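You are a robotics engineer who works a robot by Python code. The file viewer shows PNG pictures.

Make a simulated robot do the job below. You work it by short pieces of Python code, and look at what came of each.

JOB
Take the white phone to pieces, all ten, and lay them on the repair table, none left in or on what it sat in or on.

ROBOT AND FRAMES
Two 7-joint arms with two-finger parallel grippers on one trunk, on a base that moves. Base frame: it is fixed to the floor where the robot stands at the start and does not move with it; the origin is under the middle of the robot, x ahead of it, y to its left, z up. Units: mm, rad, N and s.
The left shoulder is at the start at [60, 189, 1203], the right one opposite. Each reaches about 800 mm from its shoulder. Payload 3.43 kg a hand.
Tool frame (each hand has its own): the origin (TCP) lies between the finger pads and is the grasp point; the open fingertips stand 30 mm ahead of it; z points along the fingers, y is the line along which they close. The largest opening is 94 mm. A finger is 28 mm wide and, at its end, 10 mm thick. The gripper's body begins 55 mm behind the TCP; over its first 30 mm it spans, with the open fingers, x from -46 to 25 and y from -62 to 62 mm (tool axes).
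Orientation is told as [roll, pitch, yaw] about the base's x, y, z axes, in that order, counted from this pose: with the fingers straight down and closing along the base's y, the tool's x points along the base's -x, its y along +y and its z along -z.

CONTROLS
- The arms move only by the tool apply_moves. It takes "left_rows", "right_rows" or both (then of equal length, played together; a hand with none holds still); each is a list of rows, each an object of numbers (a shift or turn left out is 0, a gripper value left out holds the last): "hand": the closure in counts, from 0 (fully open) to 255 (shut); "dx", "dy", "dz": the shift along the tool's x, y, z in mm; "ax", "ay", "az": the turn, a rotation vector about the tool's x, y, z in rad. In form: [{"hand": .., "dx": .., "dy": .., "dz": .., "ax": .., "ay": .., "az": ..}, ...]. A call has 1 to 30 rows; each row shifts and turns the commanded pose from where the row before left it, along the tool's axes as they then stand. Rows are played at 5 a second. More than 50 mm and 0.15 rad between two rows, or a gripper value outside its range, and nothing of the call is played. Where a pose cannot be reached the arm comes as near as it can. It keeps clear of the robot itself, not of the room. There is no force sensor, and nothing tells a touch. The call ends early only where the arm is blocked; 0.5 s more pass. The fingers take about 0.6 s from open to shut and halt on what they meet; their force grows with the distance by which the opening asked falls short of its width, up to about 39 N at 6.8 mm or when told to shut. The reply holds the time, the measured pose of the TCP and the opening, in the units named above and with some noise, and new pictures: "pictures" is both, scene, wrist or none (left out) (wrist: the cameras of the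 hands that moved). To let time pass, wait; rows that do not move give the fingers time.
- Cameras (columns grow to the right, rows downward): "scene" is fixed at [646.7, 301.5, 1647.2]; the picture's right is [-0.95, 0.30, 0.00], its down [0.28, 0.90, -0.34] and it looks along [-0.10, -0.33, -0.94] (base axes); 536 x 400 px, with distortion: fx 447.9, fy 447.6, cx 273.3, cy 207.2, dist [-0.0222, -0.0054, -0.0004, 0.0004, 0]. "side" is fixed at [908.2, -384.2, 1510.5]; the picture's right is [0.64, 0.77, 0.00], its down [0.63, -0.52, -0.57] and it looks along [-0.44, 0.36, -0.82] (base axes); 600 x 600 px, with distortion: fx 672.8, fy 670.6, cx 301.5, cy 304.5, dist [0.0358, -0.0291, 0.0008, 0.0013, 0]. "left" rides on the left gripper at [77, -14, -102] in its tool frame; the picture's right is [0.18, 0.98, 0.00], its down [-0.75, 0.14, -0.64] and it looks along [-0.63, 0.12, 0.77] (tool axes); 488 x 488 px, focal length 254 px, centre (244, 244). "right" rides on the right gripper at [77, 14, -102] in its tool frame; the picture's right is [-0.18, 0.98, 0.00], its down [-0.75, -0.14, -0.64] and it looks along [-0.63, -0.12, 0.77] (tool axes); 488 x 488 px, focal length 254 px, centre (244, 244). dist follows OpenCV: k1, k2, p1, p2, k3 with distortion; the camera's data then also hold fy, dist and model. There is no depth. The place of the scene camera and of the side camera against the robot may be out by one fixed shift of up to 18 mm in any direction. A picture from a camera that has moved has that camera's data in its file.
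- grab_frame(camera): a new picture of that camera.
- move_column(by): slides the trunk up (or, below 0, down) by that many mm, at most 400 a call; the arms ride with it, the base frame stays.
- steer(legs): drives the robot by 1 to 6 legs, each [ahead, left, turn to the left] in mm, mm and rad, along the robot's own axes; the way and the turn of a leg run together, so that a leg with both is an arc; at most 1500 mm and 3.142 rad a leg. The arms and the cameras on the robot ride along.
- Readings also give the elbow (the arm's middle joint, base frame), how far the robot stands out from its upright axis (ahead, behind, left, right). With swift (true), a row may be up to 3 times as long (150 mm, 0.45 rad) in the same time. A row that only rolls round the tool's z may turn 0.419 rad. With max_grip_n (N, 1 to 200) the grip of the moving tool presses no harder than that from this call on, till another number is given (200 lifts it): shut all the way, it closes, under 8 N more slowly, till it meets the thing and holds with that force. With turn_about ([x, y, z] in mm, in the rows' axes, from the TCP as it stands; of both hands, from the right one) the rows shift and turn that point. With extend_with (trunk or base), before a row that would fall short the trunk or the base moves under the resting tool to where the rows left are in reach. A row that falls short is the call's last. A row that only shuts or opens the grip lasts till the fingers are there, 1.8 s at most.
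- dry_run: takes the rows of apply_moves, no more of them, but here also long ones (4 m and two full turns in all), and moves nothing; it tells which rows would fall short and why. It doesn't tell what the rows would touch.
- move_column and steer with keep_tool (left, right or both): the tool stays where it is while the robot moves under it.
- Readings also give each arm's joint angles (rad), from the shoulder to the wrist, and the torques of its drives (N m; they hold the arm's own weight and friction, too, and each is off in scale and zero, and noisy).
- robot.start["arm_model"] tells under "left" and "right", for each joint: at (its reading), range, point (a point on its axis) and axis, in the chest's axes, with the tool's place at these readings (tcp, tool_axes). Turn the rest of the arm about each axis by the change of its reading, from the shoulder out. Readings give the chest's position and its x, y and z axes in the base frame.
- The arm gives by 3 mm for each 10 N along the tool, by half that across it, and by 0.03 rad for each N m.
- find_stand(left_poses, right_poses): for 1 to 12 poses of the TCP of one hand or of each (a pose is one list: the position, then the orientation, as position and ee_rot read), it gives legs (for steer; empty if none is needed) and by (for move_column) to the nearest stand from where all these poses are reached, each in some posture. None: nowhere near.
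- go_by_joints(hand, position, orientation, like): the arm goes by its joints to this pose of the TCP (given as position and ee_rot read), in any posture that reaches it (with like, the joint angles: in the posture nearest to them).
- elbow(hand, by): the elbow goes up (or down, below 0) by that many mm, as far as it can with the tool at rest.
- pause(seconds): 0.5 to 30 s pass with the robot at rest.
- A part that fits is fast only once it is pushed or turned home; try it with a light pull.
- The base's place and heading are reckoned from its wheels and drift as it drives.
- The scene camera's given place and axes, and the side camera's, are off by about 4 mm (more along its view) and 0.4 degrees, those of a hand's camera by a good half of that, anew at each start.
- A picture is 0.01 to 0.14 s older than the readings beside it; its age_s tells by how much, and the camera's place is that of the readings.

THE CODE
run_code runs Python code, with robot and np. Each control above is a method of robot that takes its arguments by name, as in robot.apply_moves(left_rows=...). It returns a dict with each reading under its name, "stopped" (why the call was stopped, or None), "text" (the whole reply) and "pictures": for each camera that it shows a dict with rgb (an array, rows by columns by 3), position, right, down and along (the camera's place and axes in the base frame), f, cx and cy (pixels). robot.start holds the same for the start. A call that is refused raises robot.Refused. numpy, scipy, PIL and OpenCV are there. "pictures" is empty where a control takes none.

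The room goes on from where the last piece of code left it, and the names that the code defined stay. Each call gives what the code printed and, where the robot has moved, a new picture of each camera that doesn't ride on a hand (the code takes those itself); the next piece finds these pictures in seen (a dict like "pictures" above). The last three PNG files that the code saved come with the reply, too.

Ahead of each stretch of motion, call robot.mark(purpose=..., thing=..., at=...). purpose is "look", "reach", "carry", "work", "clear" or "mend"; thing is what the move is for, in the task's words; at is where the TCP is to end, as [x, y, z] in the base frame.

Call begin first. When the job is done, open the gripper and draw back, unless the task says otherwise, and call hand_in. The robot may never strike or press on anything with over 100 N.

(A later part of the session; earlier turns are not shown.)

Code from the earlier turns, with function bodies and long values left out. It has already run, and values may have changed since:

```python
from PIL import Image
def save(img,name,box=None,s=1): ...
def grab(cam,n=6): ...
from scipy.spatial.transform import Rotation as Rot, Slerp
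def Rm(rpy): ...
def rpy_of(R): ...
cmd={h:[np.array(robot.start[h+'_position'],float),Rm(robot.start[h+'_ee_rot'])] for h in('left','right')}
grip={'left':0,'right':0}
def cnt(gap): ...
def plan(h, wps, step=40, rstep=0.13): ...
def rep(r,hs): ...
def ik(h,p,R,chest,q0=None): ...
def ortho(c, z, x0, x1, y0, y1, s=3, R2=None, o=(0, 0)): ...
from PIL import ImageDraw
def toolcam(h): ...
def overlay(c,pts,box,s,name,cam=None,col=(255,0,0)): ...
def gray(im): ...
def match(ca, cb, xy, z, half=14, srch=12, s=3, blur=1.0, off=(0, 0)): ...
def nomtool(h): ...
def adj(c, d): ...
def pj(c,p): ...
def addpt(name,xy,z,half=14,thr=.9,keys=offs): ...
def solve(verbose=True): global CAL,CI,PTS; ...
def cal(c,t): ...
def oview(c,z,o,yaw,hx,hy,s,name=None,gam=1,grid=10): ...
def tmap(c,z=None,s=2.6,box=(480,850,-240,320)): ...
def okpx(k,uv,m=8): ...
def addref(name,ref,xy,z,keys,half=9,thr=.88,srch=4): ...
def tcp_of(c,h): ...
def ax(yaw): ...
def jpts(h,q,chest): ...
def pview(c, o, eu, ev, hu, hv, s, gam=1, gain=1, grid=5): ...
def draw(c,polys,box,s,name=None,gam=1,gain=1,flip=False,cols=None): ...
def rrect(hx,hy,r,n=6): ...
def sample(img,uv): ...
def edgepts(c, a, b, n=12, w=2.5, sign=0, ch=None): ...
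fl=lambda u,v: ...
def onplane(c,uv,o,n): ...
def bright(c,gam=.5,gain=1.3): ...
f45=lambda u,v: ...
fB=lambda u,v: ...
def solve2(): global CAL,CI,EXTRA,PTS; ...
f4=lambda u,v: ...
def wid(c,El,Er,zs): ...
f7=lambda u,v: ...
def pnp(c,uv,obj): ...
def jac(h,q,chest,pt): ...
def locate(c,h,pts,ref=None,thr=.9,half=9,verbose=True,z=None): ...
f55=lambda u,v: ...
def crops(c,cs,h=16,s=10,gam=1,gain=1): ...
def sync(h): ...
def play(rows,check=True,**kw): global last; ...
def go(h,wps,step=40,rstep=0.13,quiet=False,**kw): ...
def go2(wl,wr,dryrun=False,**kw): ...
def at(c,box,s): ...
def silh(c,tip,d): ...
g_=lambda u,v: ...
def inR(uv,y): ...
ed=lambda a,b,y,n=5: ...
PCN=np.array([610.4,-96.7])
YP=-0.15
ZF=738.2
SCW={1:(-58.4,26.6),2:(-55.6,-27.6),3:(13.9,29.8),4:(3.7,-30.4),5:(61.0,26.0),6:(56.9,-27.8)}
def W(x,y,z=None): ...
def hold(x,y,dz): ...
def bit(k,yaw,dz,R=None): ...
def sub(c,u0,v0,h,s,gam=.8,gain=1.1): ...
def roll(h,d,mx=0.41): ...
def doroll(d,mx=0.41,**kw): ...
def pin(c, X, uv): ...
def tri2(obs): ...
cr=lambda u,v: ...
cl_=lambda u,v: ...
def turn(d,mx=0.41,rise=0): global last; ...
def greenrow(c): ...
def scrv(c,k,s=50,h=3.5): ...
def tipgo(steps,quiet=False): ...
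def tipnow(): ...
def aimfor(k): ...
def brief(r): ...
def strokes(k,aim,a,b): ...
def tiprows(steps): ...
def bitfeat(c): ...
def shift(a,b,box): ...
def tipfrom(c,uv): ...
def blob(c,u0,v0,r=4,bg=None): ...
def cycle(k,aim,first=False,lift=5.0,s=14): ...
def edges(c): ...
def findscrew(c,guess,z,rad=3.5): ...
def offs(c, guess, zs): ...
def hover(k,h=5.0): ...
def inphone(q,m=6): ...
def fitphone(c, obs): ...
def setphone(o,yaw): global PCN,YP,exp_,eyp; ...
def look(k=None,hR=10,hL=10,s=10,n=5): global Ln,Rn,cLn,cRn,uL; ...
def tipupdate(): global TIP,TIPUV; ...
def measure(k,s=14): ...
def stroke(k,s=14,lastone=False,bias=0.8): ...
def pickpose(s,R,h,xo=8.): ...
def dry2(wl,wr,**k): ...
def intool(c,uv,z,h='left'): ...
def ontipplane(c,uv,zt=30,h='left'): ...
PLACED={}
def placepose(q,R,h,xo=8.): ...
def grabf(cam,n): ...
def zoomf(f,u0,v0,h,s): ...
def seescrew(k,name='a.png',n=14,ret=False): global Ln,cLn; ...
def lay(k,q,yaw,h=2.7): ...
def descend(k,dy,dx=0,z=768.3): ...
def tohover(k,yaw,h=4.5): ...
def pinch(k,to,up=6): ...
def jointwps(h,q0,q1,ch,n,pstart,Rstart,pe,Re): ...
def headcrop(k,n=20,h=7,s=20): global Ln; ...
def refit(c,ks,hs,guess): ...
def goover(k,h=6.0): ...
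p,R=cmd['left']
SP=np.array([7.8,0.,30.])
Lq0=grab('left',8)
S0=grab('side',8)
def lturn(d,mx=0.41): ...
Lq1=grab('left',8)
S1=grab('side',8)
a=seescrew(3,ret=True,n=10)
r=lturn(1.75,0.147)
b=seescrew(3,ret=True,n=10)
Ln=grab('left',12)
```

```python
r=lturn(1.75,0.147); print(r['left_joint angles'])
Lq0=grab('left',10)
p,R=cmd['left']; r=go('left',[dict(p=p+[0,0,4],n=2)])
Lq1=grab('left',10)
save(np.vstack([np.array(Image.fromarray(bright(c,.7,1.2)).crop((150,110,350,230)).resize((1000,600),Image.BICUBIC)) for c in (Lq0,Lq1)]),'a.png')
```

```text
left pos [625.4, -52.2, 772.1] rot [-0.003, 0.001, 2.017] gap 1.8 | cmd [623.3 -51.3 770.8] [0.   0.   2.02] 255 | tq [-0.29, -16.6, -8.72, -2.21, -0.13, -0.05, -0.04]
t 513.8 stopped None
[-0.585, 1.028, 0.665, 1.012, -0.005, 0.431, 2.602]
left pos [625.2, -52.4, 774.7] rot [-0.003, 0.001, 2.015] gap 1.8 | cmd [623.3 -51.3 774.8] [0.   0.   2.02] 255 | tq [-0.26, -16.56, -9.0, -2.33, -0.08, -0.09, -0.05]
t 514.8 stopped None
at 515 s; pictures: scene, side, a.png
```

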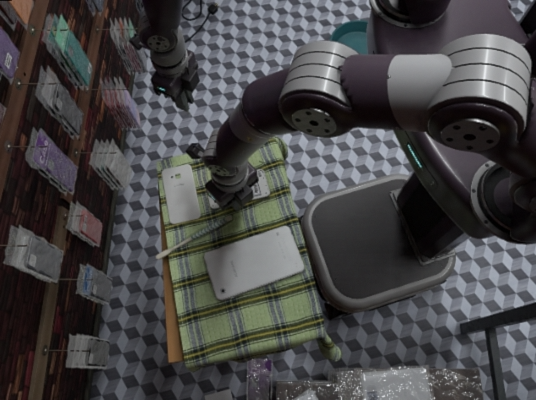

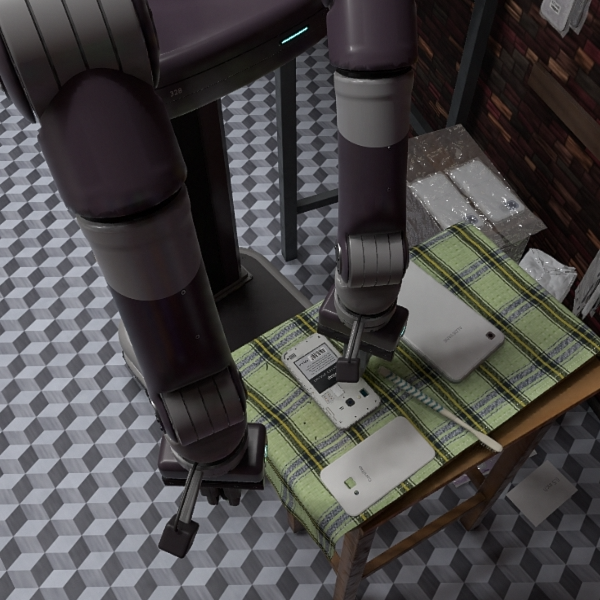

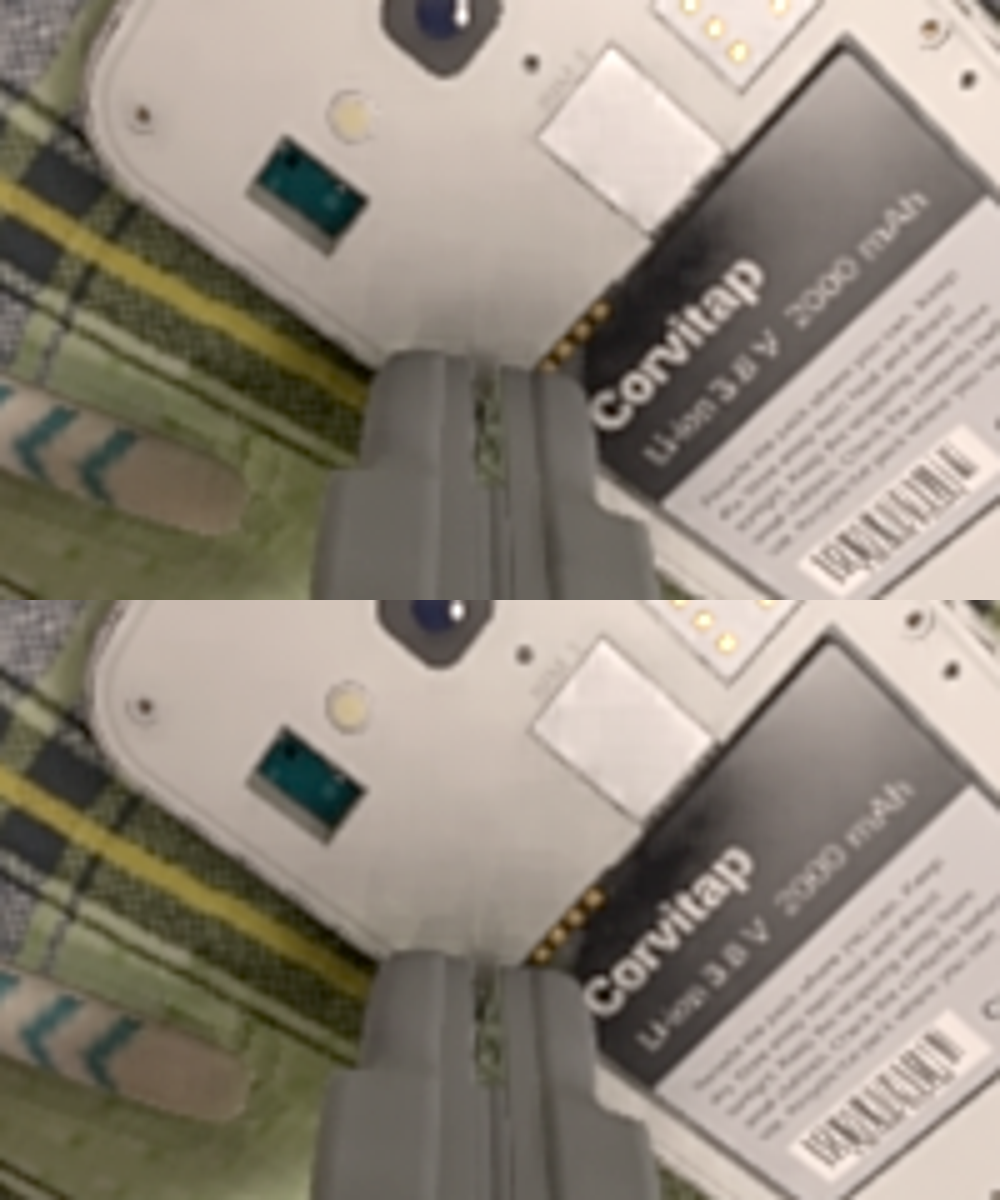

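```python
def swing(h,p1,yaw1,z,nt=3,g=None,lift=True):
    # rise to z, cross with a slow turn, finish the turn with pure rolls; returns rows and end pose
    p,R=cmd[h]; y0=rpy_of(R)[2]; old=cmd[h]; d=yaw1-YAWU[h]
    d1=np.sign(d)*min(abs(d),0.145*nt)
    w=([dict(p=np.r_[p[:2],z])] if lift else [])+[dict(p=np.r_[p1[:2],z],R=Rm([0,0,YAWU[h]+d1]),n=nt,rstep=.147,step=49,**({'g':g} if g is not None else {}))]
    rows,_,_,g_=plan(h,w)
    if abs(d-d1)>1e-6: rows+=roll(h,d-d1,0.41)
    return rows,np.r_[p1[:2],z],Rm([0,0,yaw1]),g_
YAWU={'left':2.02}
def goswing(h,p1,yaw1,z,tail,**k):
    rows,p_,R_,g_=swing(h,p1,yaw1,z,**k); old=cmd[h]; og=grip[h]; cmd[h]=[p_,R_]; grip[h]=g_
    r2,p2,R2,g2=plan(h,tail); cmd[h]=old; grip[h]=og
    r=play({h:rows+r2}); cmd[h]=[p2,R2]; grip[h]=g2; YAWU[h]=yaw1; rep(r,[h]); return r
Rp=Rm([0,0,0.1]); pp=placepose(np.array([574.,-24.]),Rp,2.6)
robot.mark(purpose="carry",thing="screw 3",at=[float(v) for v in pp])
r=goswing('left',pp,0.1,779.,[dict(p=pp+[0,0,3]),dict(p=pp)],nt=5)
robot.mark(purpose="clear",thing="screw 3",at=[float(v) for v in np.r_[pp[:2],777.]])
r=go('left',[dict(g=cnt(8),n=3)],quiet=True); PLACED[3]=np.array([574.,-24.])
f=grabf('left',8); save(zoomf(f,245,184,30,8),'b.png')
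Ln=grab('left',12); cLn=cal(Ln,'left'); v=oview(cLn,ZF+1.2,PCN,YP,75,55,7,'a.png',gam=.7)
```

```text
left pos [582.7, -24.0, 763.9] rot [-0.001, 0.0, 0.102] gap 1.8 | cmd [582.  -23.2 763.9] [0.  0.  0.1] 255 | tq [-0.02, -15.7, -7.89, -1.44, -0.01, -0.15, 0.01]
t 517.3 stopped None
at 518 s; pictures: scene, side, b.png, a.png
```

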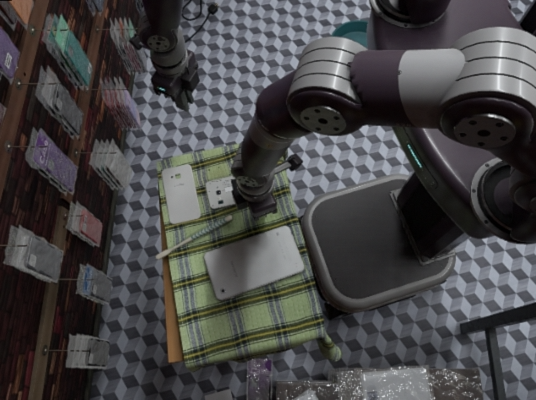

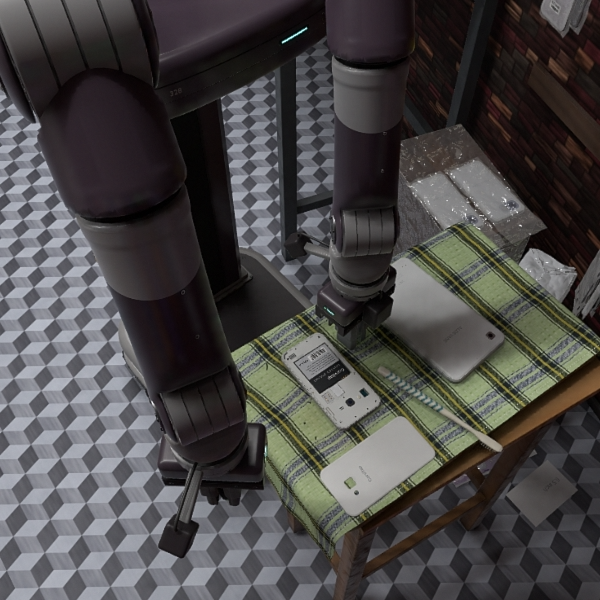

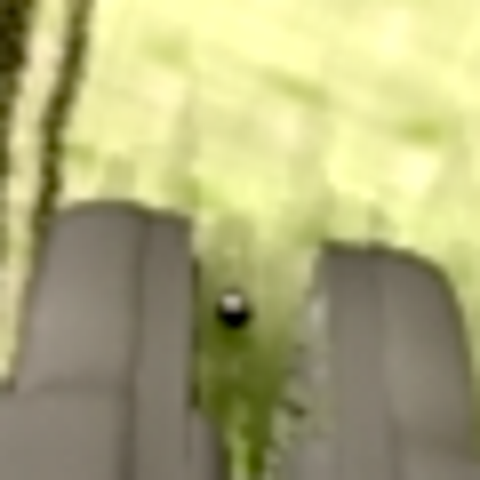

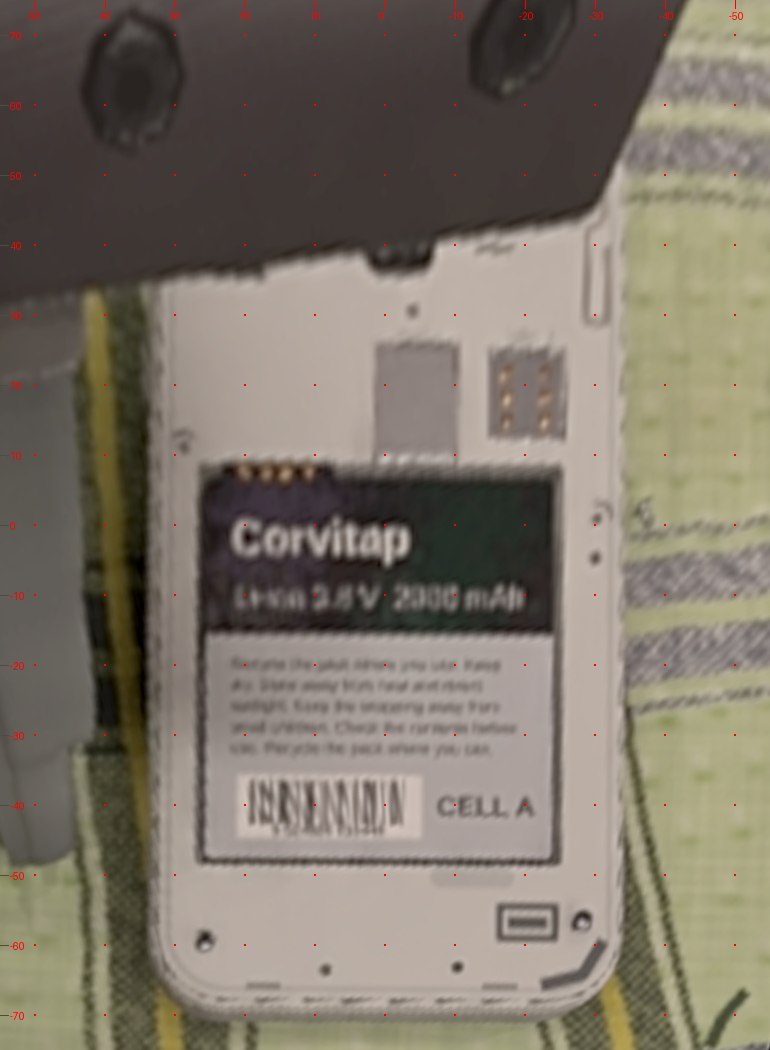

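```python
LOFF=np.array([-0.8,-1.0,0]); R2s=Rm([0,0,-1.5]); p2=pickpose(W(*SCW[2])+LOFF,R2s,5.3,7.)
robot.mark(purpose="reach",thing="screw 2",at=[float(v) for v in p2-[0,0,5]])
r=goswing('left',p2,-1.5,778.,[dict(p=p2)],nt=6); seescrew(2)
```

```text
left pos [556.7, -120.0, 772.3] rot [0.001, 0.0, -1.508] gap 7.3 | cmd [ 556.4 -120.8  773.5] [ 0.   0.  -1.5] 233 | tq [0.04, -16.93, -8.71, -1.96, -0.1, -0.14, 0.01]
t 520.7 stopped None
tcp [ 555.5 -120.2  772.7]
at 521 s; pictures: scene, side, a.png
```

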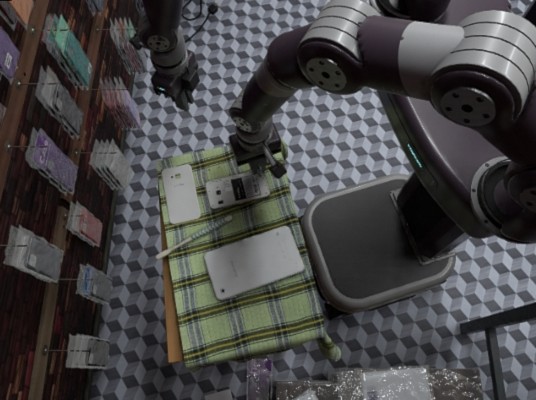

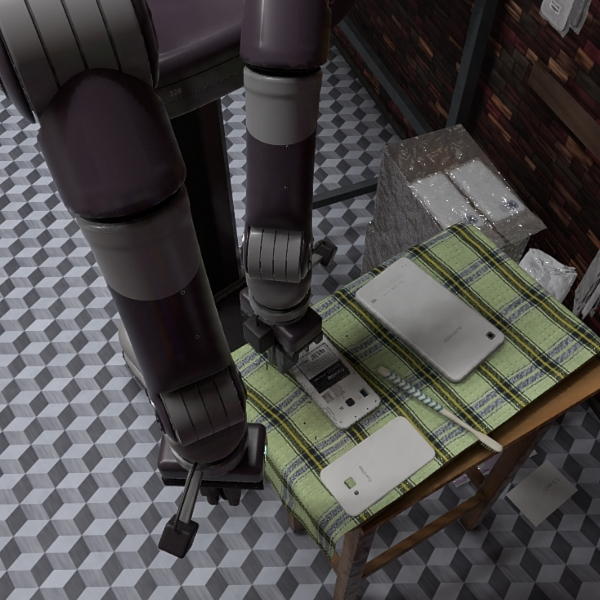

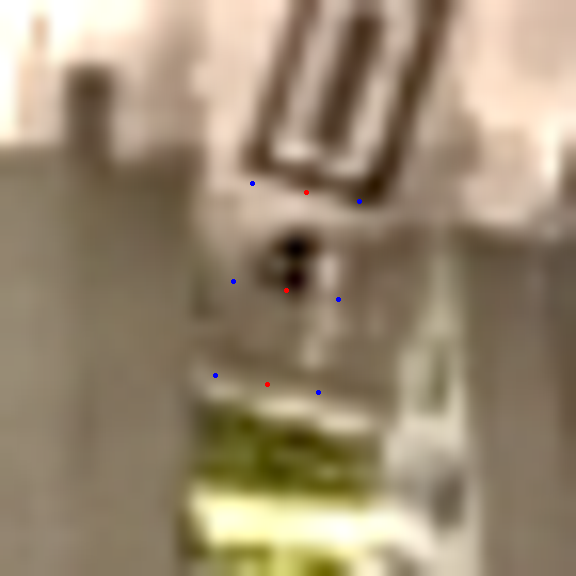

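```python
descend(2,0.1,1.4,768.3); i0=np.array(Image.open('a.png'))
save(i0,'b.png')
```

```text
left pos [558.1, -120.8, 768.1] rot [0.001, -0.001, -1.504] gap 7.3 | cmd [ 556.4 -119.4  768.3] [ 0.   0.  -1.5] 233 | tq [0.29, -16.4, -8.7, -1.9, -0.17, -0.12, 0.0]
t 521.6 stopped None
tcp [ 557.4 -120.9  767.9]
at 522 s; pictures: scene, side, a.png, b.png
```

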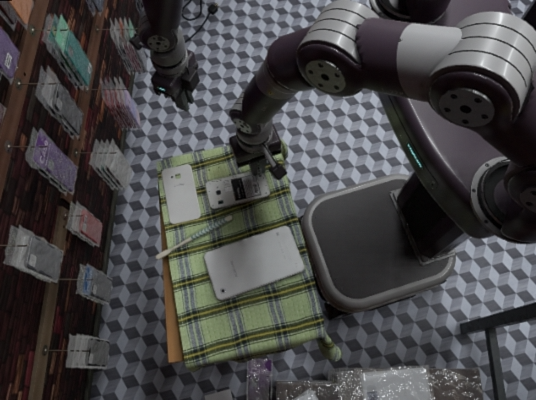

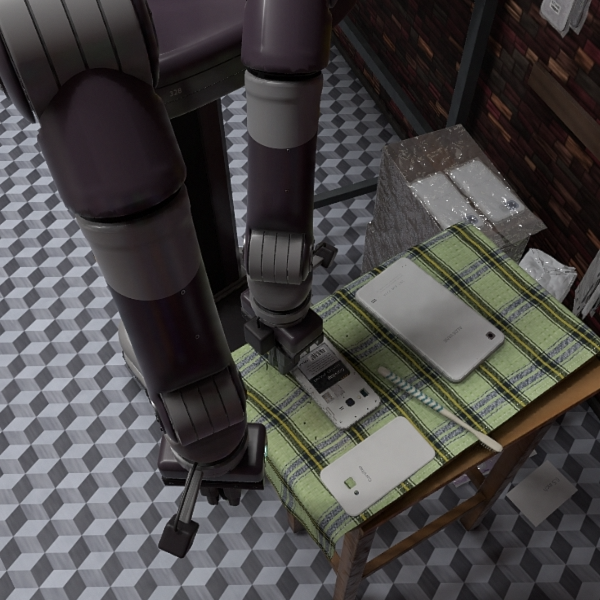

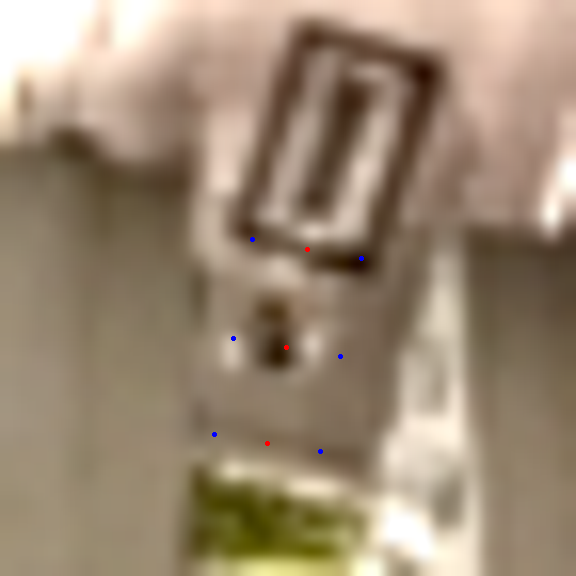

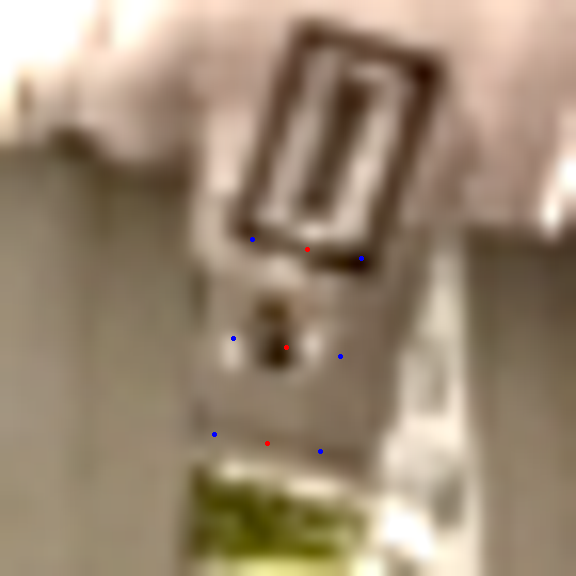

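```python
r=pinch(2,(575,-153),6.0)
```

```text
left pos [558.0, -120.8, 768.1] rot [-0.001, 0.001, -1.504] gap 1.3 | cmd [ 556.4 -119.4  768.3] [ 0.   0.  -1.5] 255 | tq [-0.48, -15.14, -8.81, -2.25, -0.07, -0.1, 0.01]
t 522.5 stopped None
tcp [ 557.4 -120.7  767.6]
left pos [558.2, -120.3, 775.0] rot [-0.003, -0.006, -1.505] gap 1.9 | cmd [ 556.4 -119.4  774.3] [ 0.   0.  -1.5] 255 | tq [0.13, -15.87, -9.59, -2.4, 0.04, -0.01, -0.09]
t 523.4 stopped None
tcp [ 555.8 -120.3  774.1]
at 523 s; pictures: scene, side, a.png
```

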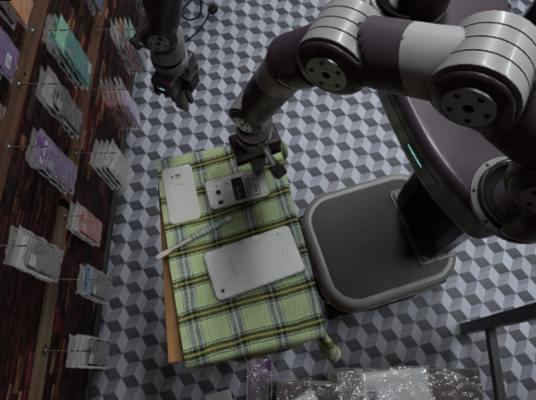

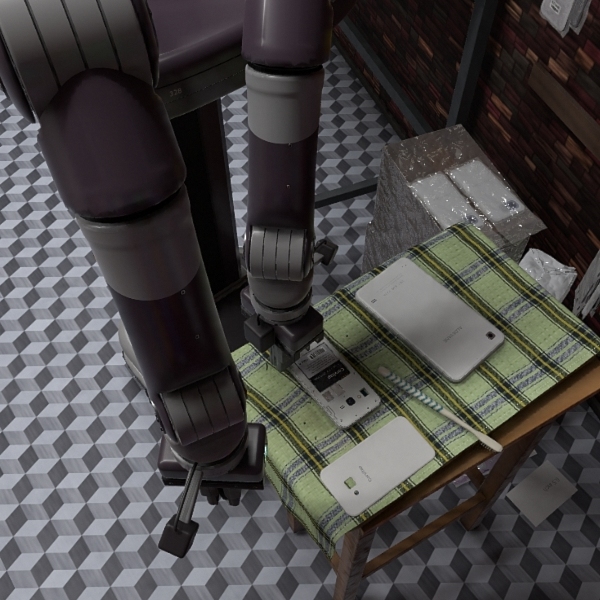

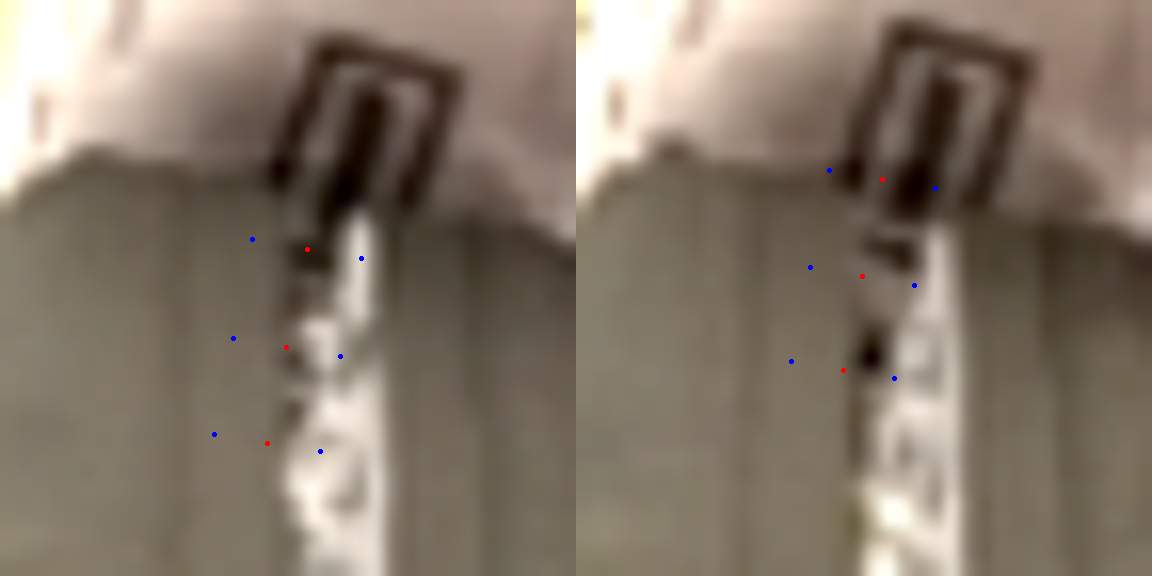

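```python
p,R=cmd['left']; SP=np.array([7.7,0.,30.])
robot.mark(purpose="work",thing="turn screw 2 out with the fingers",at=[float(p[0]),float(p[1]),771.])
r=go('left',[dict(p=np.r_[p[:2],771.0],n=1)])
r=lturn(1.9,0.147); YAWU['left']+=1.9; print(r['left_joint angles'])
Lq0=grab('left',12); cq0=cal(Lq0,'left'); save(bright(Lq0,.7,1.2),'a.png',box=(100,60,420,300),s=4)
v=oview(cq0,ZF,PCN,YP,75,55,7,'b.png',gam=.7)
```

```text
left pos [557.6, -120.3, 772.4] rot [0.0, -0.003, -1.506] gap 0.0 | cmd [ 556.4 -119.4  771. ] [ 0.   0.  -1.5] 255 | tq [0.42, -16.32, -9.06, -2.26, -0.02, -0.04, -0.06]
t 524.4 stopped None
left pos [563.0, -109.6, 770.7] rot [0.001, -0.001, 0.401] gap 0.0 | cmd [ 563.  -108.8  771. ] [0.  0.  0.4] 255 | tq [0.21, -15.77, -9.02, -2.25, 0.03, -0.06, -0.1]
t 527.3 stopped None
[-0.777, 1.005, 0.665, 1.079, -0.007, 0.389, 1.182]
at 527 s; pictures: scene, side, a.png, b.png
```

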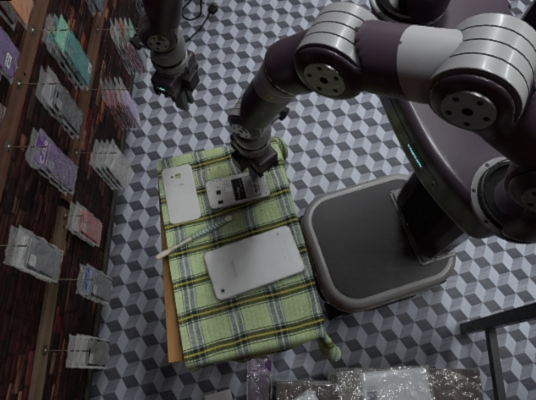

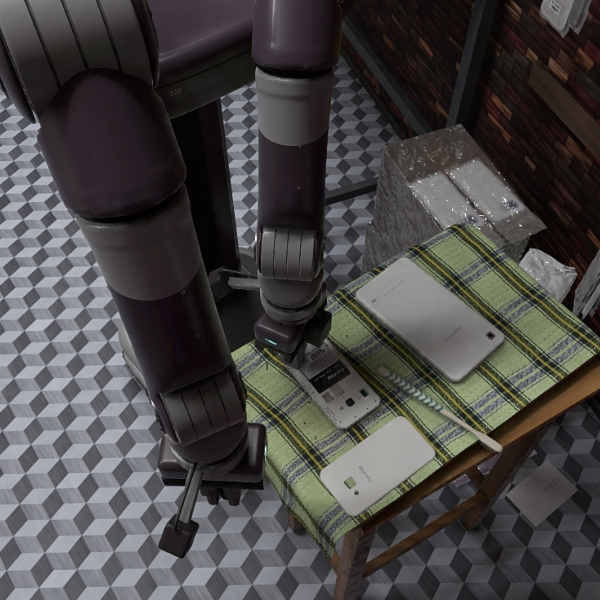

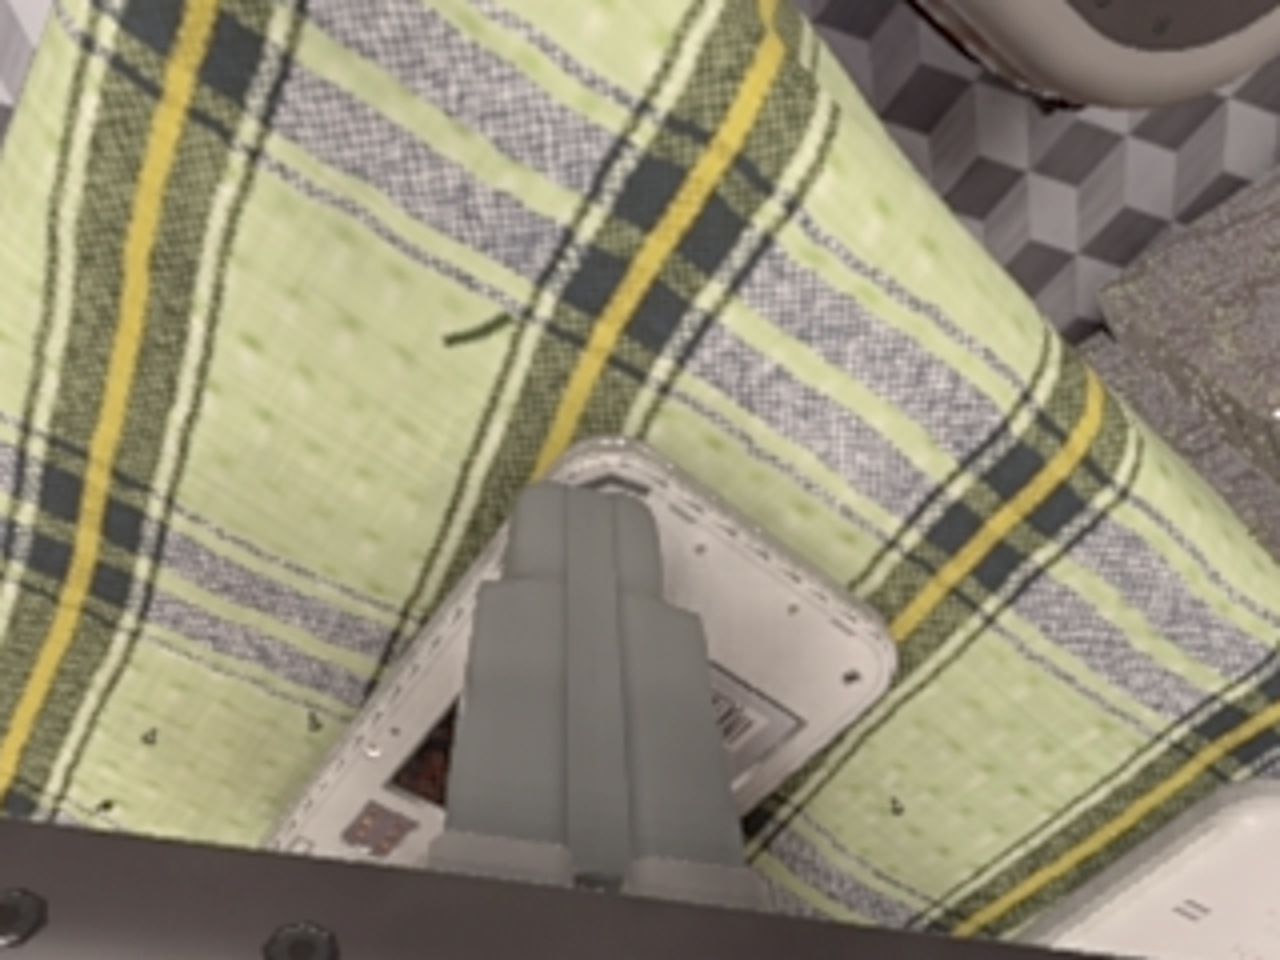

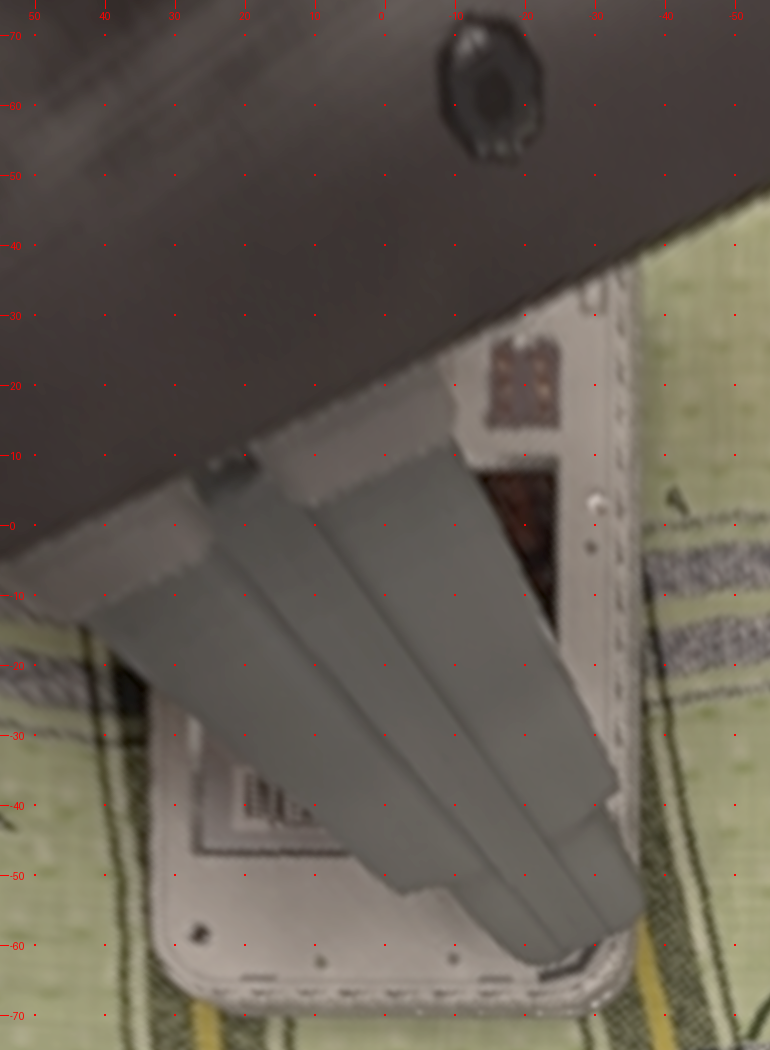

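```python
p,R=cmd['left']
robot.mark(purpose="mend",thing="screw 2",at=[float(p[0]),float(p[1]),773.])
r=go('left',[dict(p=p+[0,0,2.5],g=cnt(8),n=2)]); seescrew(2,n=20)
Ln=grab('left',12); save(bright(Ln,.7,1.2),'b.png',box=(100,60,420,300),s=4)
```

```text
left pos [564.5, -109.2, 771.7] rot [0.003, -0.001, 0.401] gap 8.0 | cmd [ 563.  -108.8  773.5] [0.  0.  0.4] 233 | tq [0.09, -16.5, -8.58, -1.86, 0.0, -0.1, -0.06]
t 528.4 stopped None
tcp [ 563.8 -109.   772. ]
at 528 s; pictures: scene, side, a.png, b.png
```

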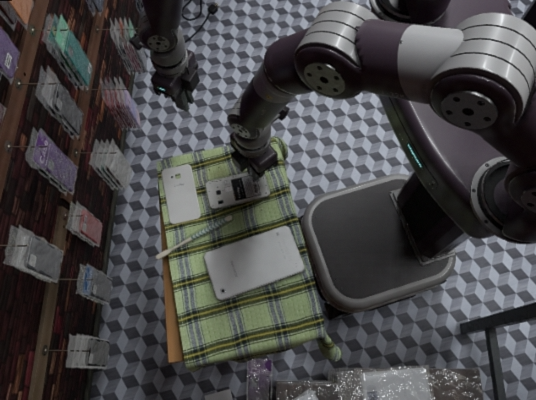

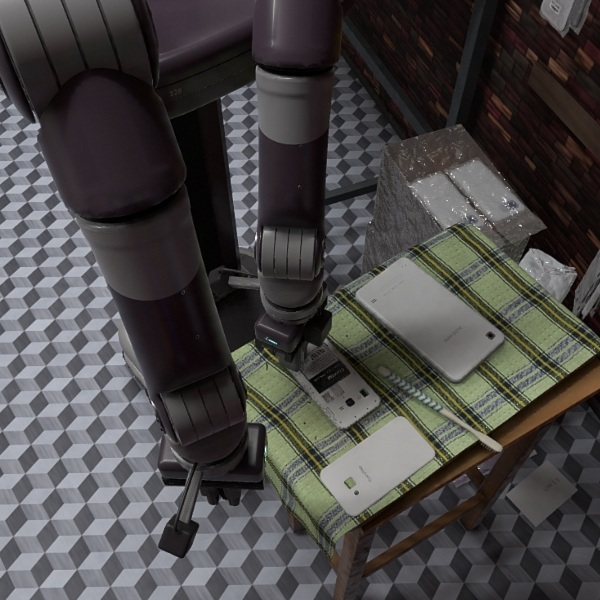

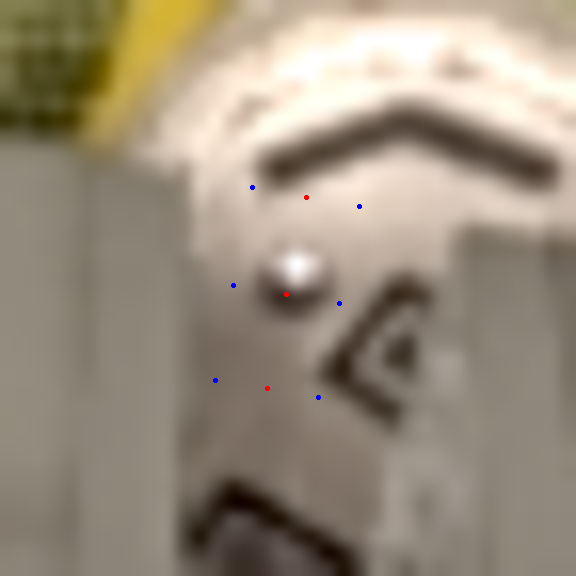

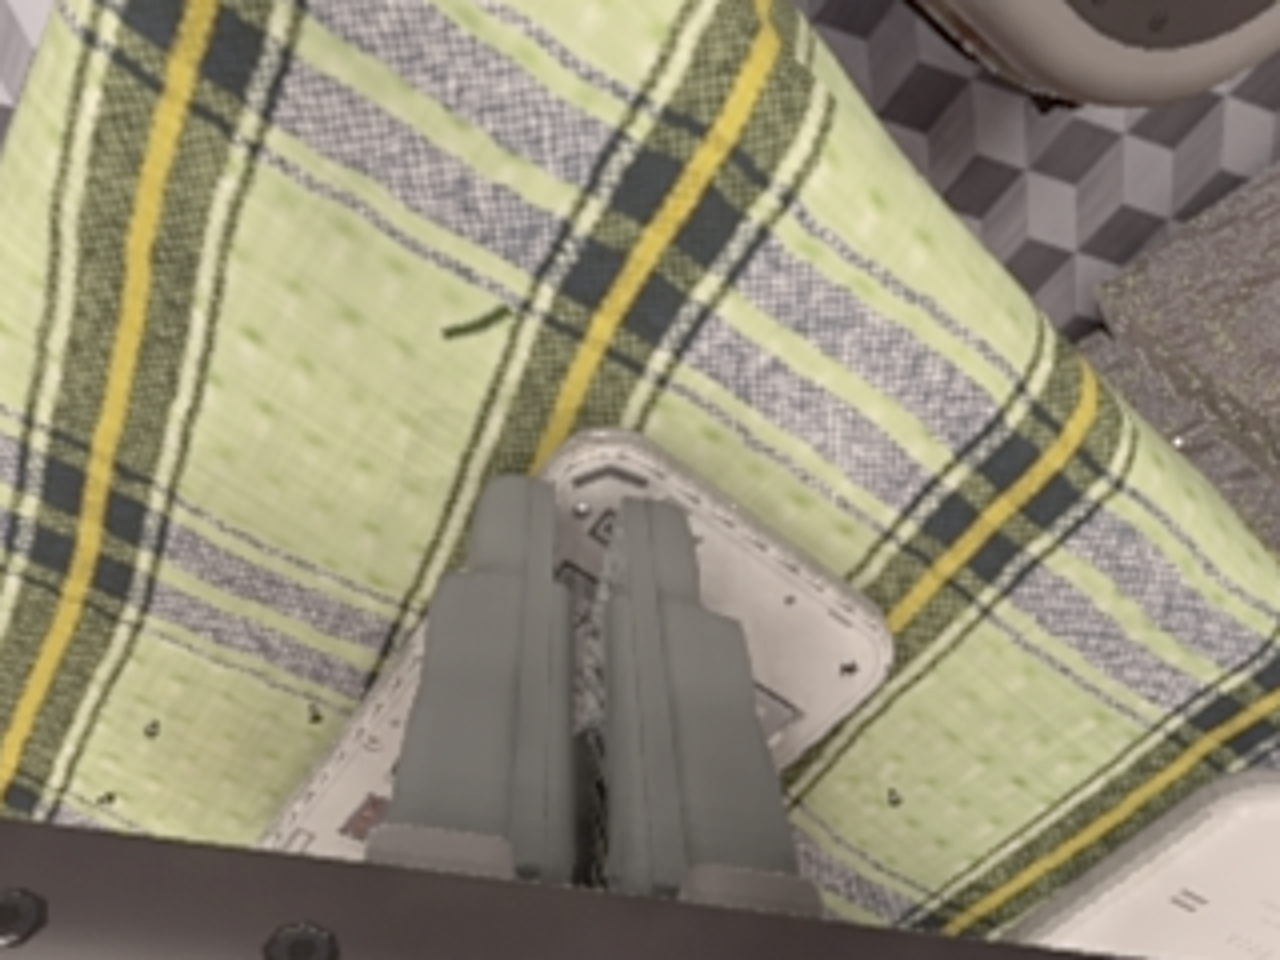

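```python
p,R=cmd['left']; s2=p+R@[8.6,0.1,0]   # screw, in the commanded frame
robot.mark(purpose="mend",thing="screw 2",at=[float(s2[0]),float(s2[1]),768.5])
rows=plan('left',[dict(p=np.r_[s2[:2],774.5],R=Rm([0,0,0.4-0.29]),n=2,rstep=.147)])[0]+roll('left',-2.46,0.41)
r=play({'left':rows}); cmd['left']=[np.r_[s2[:2],774.5],Rm([0,0,-2.35])]; YAWU['left']=-2.35; rep(r,['left']); print(r['left_joint angles'])
def seescrew(k,name='a.png',n=14,ret=False,xs=(-4,0,4,8),v0=196):
    global Ln,cLn
    Ln=grab('left',6); cLn=cal(Ln,'left'); p,R=tcp_of(cLn,'left'); f=grabf('left',n)
    im=Image.fromarray(zoomf(f,245,v0,20,16)); d=ImageDraw.Draw(im)
    zz=max(0.5*(p[2]+cmd['left'][0][2])-0.3,768.3)-ZF-1.2
    for x in xs:
        for y in (-2,0,2):
            a=pj(cLn,p+R@[x,-0.4+y,zz])[0]; X,Y=(a-[225,v0-20]+.5)*16; d.ellipse([X-2,Y-2,X+2,Y+2],fill=((255,0,0) if x else (0,255,0)) if y==0 else (0,0,255))
    print('tcp',p.round(1))
    if ret: return np.array(im)
    im.save(name)
seescrew(2)
```

```text
left pos [554.9, -111.6, 774.9] rot [0.003, -0.003, -2.356] gap 8.0 | cmd [ 555.  -112.   774.5] [ 0.    0.   -2.35] 233 | tq [-0.12, -16.55, -8.61, -1.74, -0.16, -0.14, 0.0]
t 530.4 stopped None
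[-0.792, 0.986, 0.665, 1.115, 0.003, 0.372, -1.571]
tcp [ 554.3 -111.4  773.6]
at 530 s; pictures: scene, side, a.png
```

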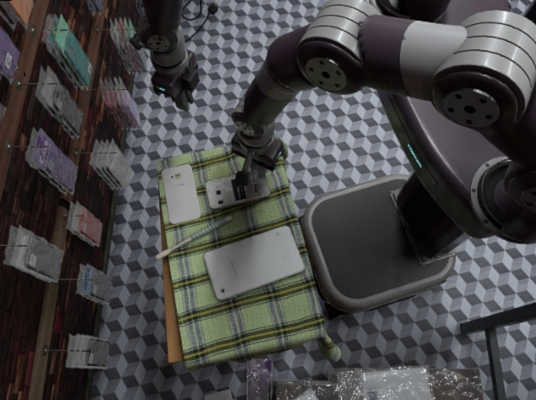

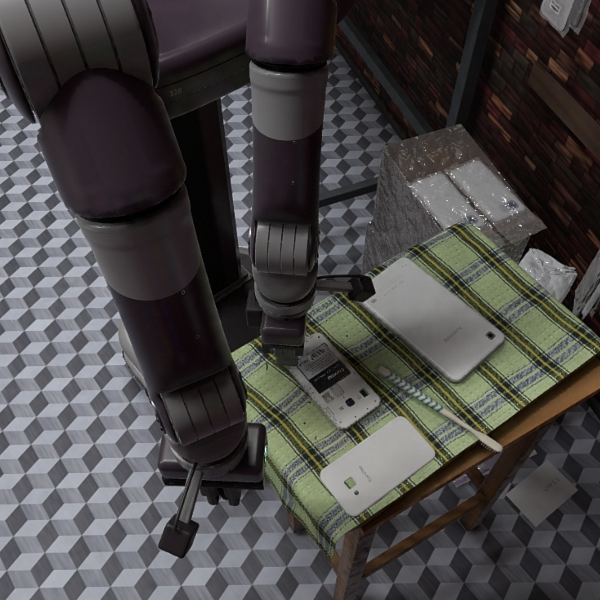

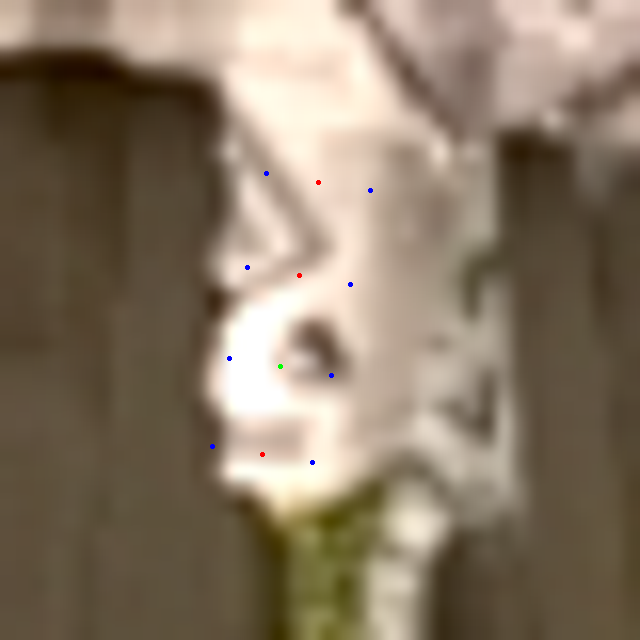

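```python
descend(2,1.1,0.7,767.8)
```

```text
left pos [555.6, -110.8, 769.5] rot [0.003, 0.0, -2.351] gap 8.0 | cmd [ 556.3 -112.3  767.8] [ 0.    0.   -2.35] 233 | tq [0.07, -15.72, -8.33, -2.03, -0.09, -0.13, -0.02]
t 531.6 stopped None
tcp [ 556.2 -112.   767.1]
at 532 s; pictures: scene, side, a.png
```

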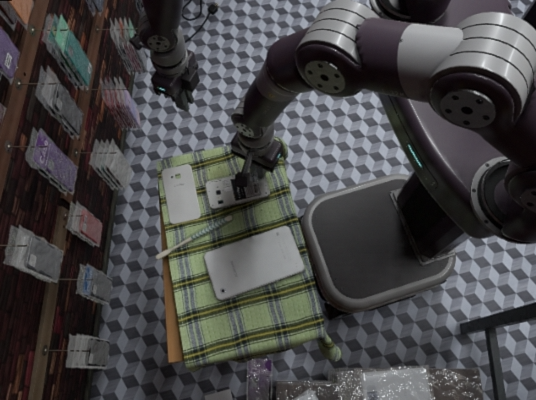

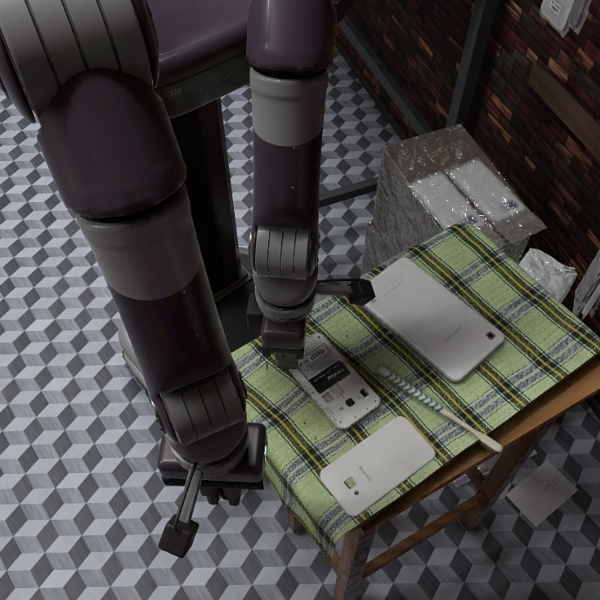

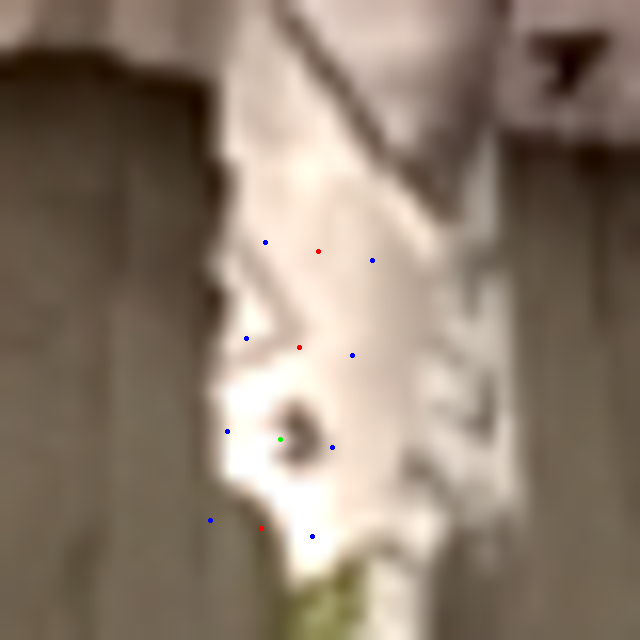

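```python
def twist(k,d,up=2.7):
    p,R=cmd['left']
    robot.mark(purpose="work",thing=f"turn screw {k} out with the fingers",at=[float(p[0]),float(p[1]),float(p[2]+up)])
    r=go('left',[dict(g=255,n=3)],max_grip_n=12); assert r['left_finger_gap']>0.8
    r=go('left',[dict(p=p+[0,0,up],n=2)]); assert r['left_finger_gap']>0.8
    r=play({'left':roll('left',d,0.31)}); YAWU['left']+=d; cmd['left'][1]=Rm([0,0,YAWU['left']]); rep(r,['left']); print(r['left_joint angles']); assert r['left_finger_gap']>0.8
    a=grab('left',8); p,R=cmd['left']; r=go('left',[dict(p=p+[0,0,3.5],n=2)]); b=grab('left',8)
    save(np.vstack([np.array(Image.fromarray(bright(c,.7,1.2)).crop((150,110,350,230)).resize((1000,600),Image.BICUBIC)) for c in (a,b)]),'a.png')
twist(2,4.3)
```

```text
left pos [556.0, -111.1, 769.3] rot [0.0, 0.002, -2.357] gap 1.7 | cmd [ 556.3 -112.3  767.8] [ 0.    0.   -2.35] 255 | tq [0.61, -14.8, -8.44, -2.21, -0.07, -0.13, -0.06]
t 533.2 stopped None
left pos [556.8, -111.9, 770.2] rot [0.0, 0.002, -2.357] gap 1.5 | cmd [ 556.3 -112.3  770.5] [ 0.    0.   -2.35] 255 | tq [0.04, -16.25, -9.13, -2.21, -0.09, -0.04, -0.06]
t 534.0 stopped None
left pos [557.3, -112.4, 770.4] rot [-0.004, 0.002, 1.95] gap 0.0 | cmd [ 556.3 -112.3  770.5] [0.   0.   1.95] 255 | tq [-0.11, -15.58, -8.9, -2.36, -0.12, -0.16, -0.01]
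t 537.3 stopped None
[-0.794, 1.014, 0.641, 1.11, -0.007, 0.374, 2.747]
Traceback (most recent call last):
  File "code180", line 9, in <module>
    twist(2,4.3)
    ~~~~~^^^^^^^
  File "code180", line 6, in twist
    r=play({'left':roll('left',d,0.31)}); YAWU['left']+=d; cmd['left'][1]=Rm([0,0,YAWU['left']]); rep(r,['left']); print(r['left_joint angles']); assert r['left_finger_gap']>0.8
                                                                                                                                                         ^^^^^^^^^^^^^^^^^^^^^^^^
AssertionError
at 537 s; pictures: scene, side
```

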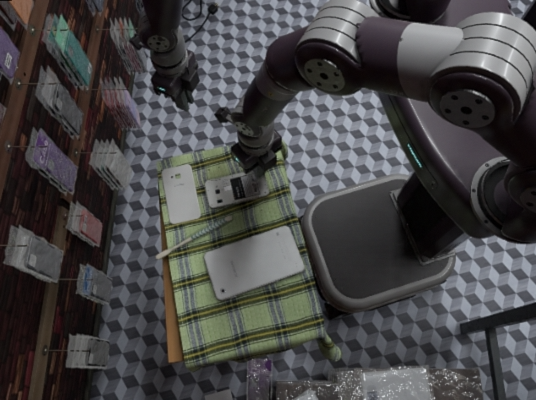

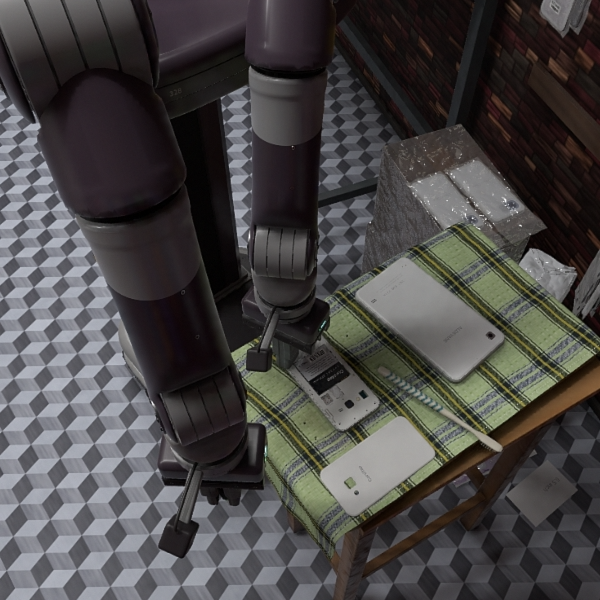

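```python
p,R=cmd['left']
robot.mark(purpose="mend",thing="screw 2",at=[float(p[0]),float(p[1]),773.5])
r=go('left',[dict(p=p+[0,0,3.5]),dict(g=cnt(8),n=2)]); seescrew(2,n=20)
Ln=grab('left',14); cLn=cal(Ln,'left'); save(bright(Ln,.7,1.2),'b.png',box=(0,0,488,330),s=3)
S=grab('side',16); save(bright(S,.7,1.2),'c.png',box=(230,300,400,460),s=6)
```

```text
left pos [556.7, -112.4, 774.5] rot [-0.002, -0.003, 1.948] gap 7.4 | cmd [ 556.3 -112.3  774. ] [0.   0.   1.95] 233 | tq [0.01, -16.57, -8.67, -2.01, -0.03, -0.11, -0.07]
t 539.0 stopped None
tcp [ 556.3 -110.7  772.3]
at 539 s; pictures: scene, side, a.png, b.png, c.png
```

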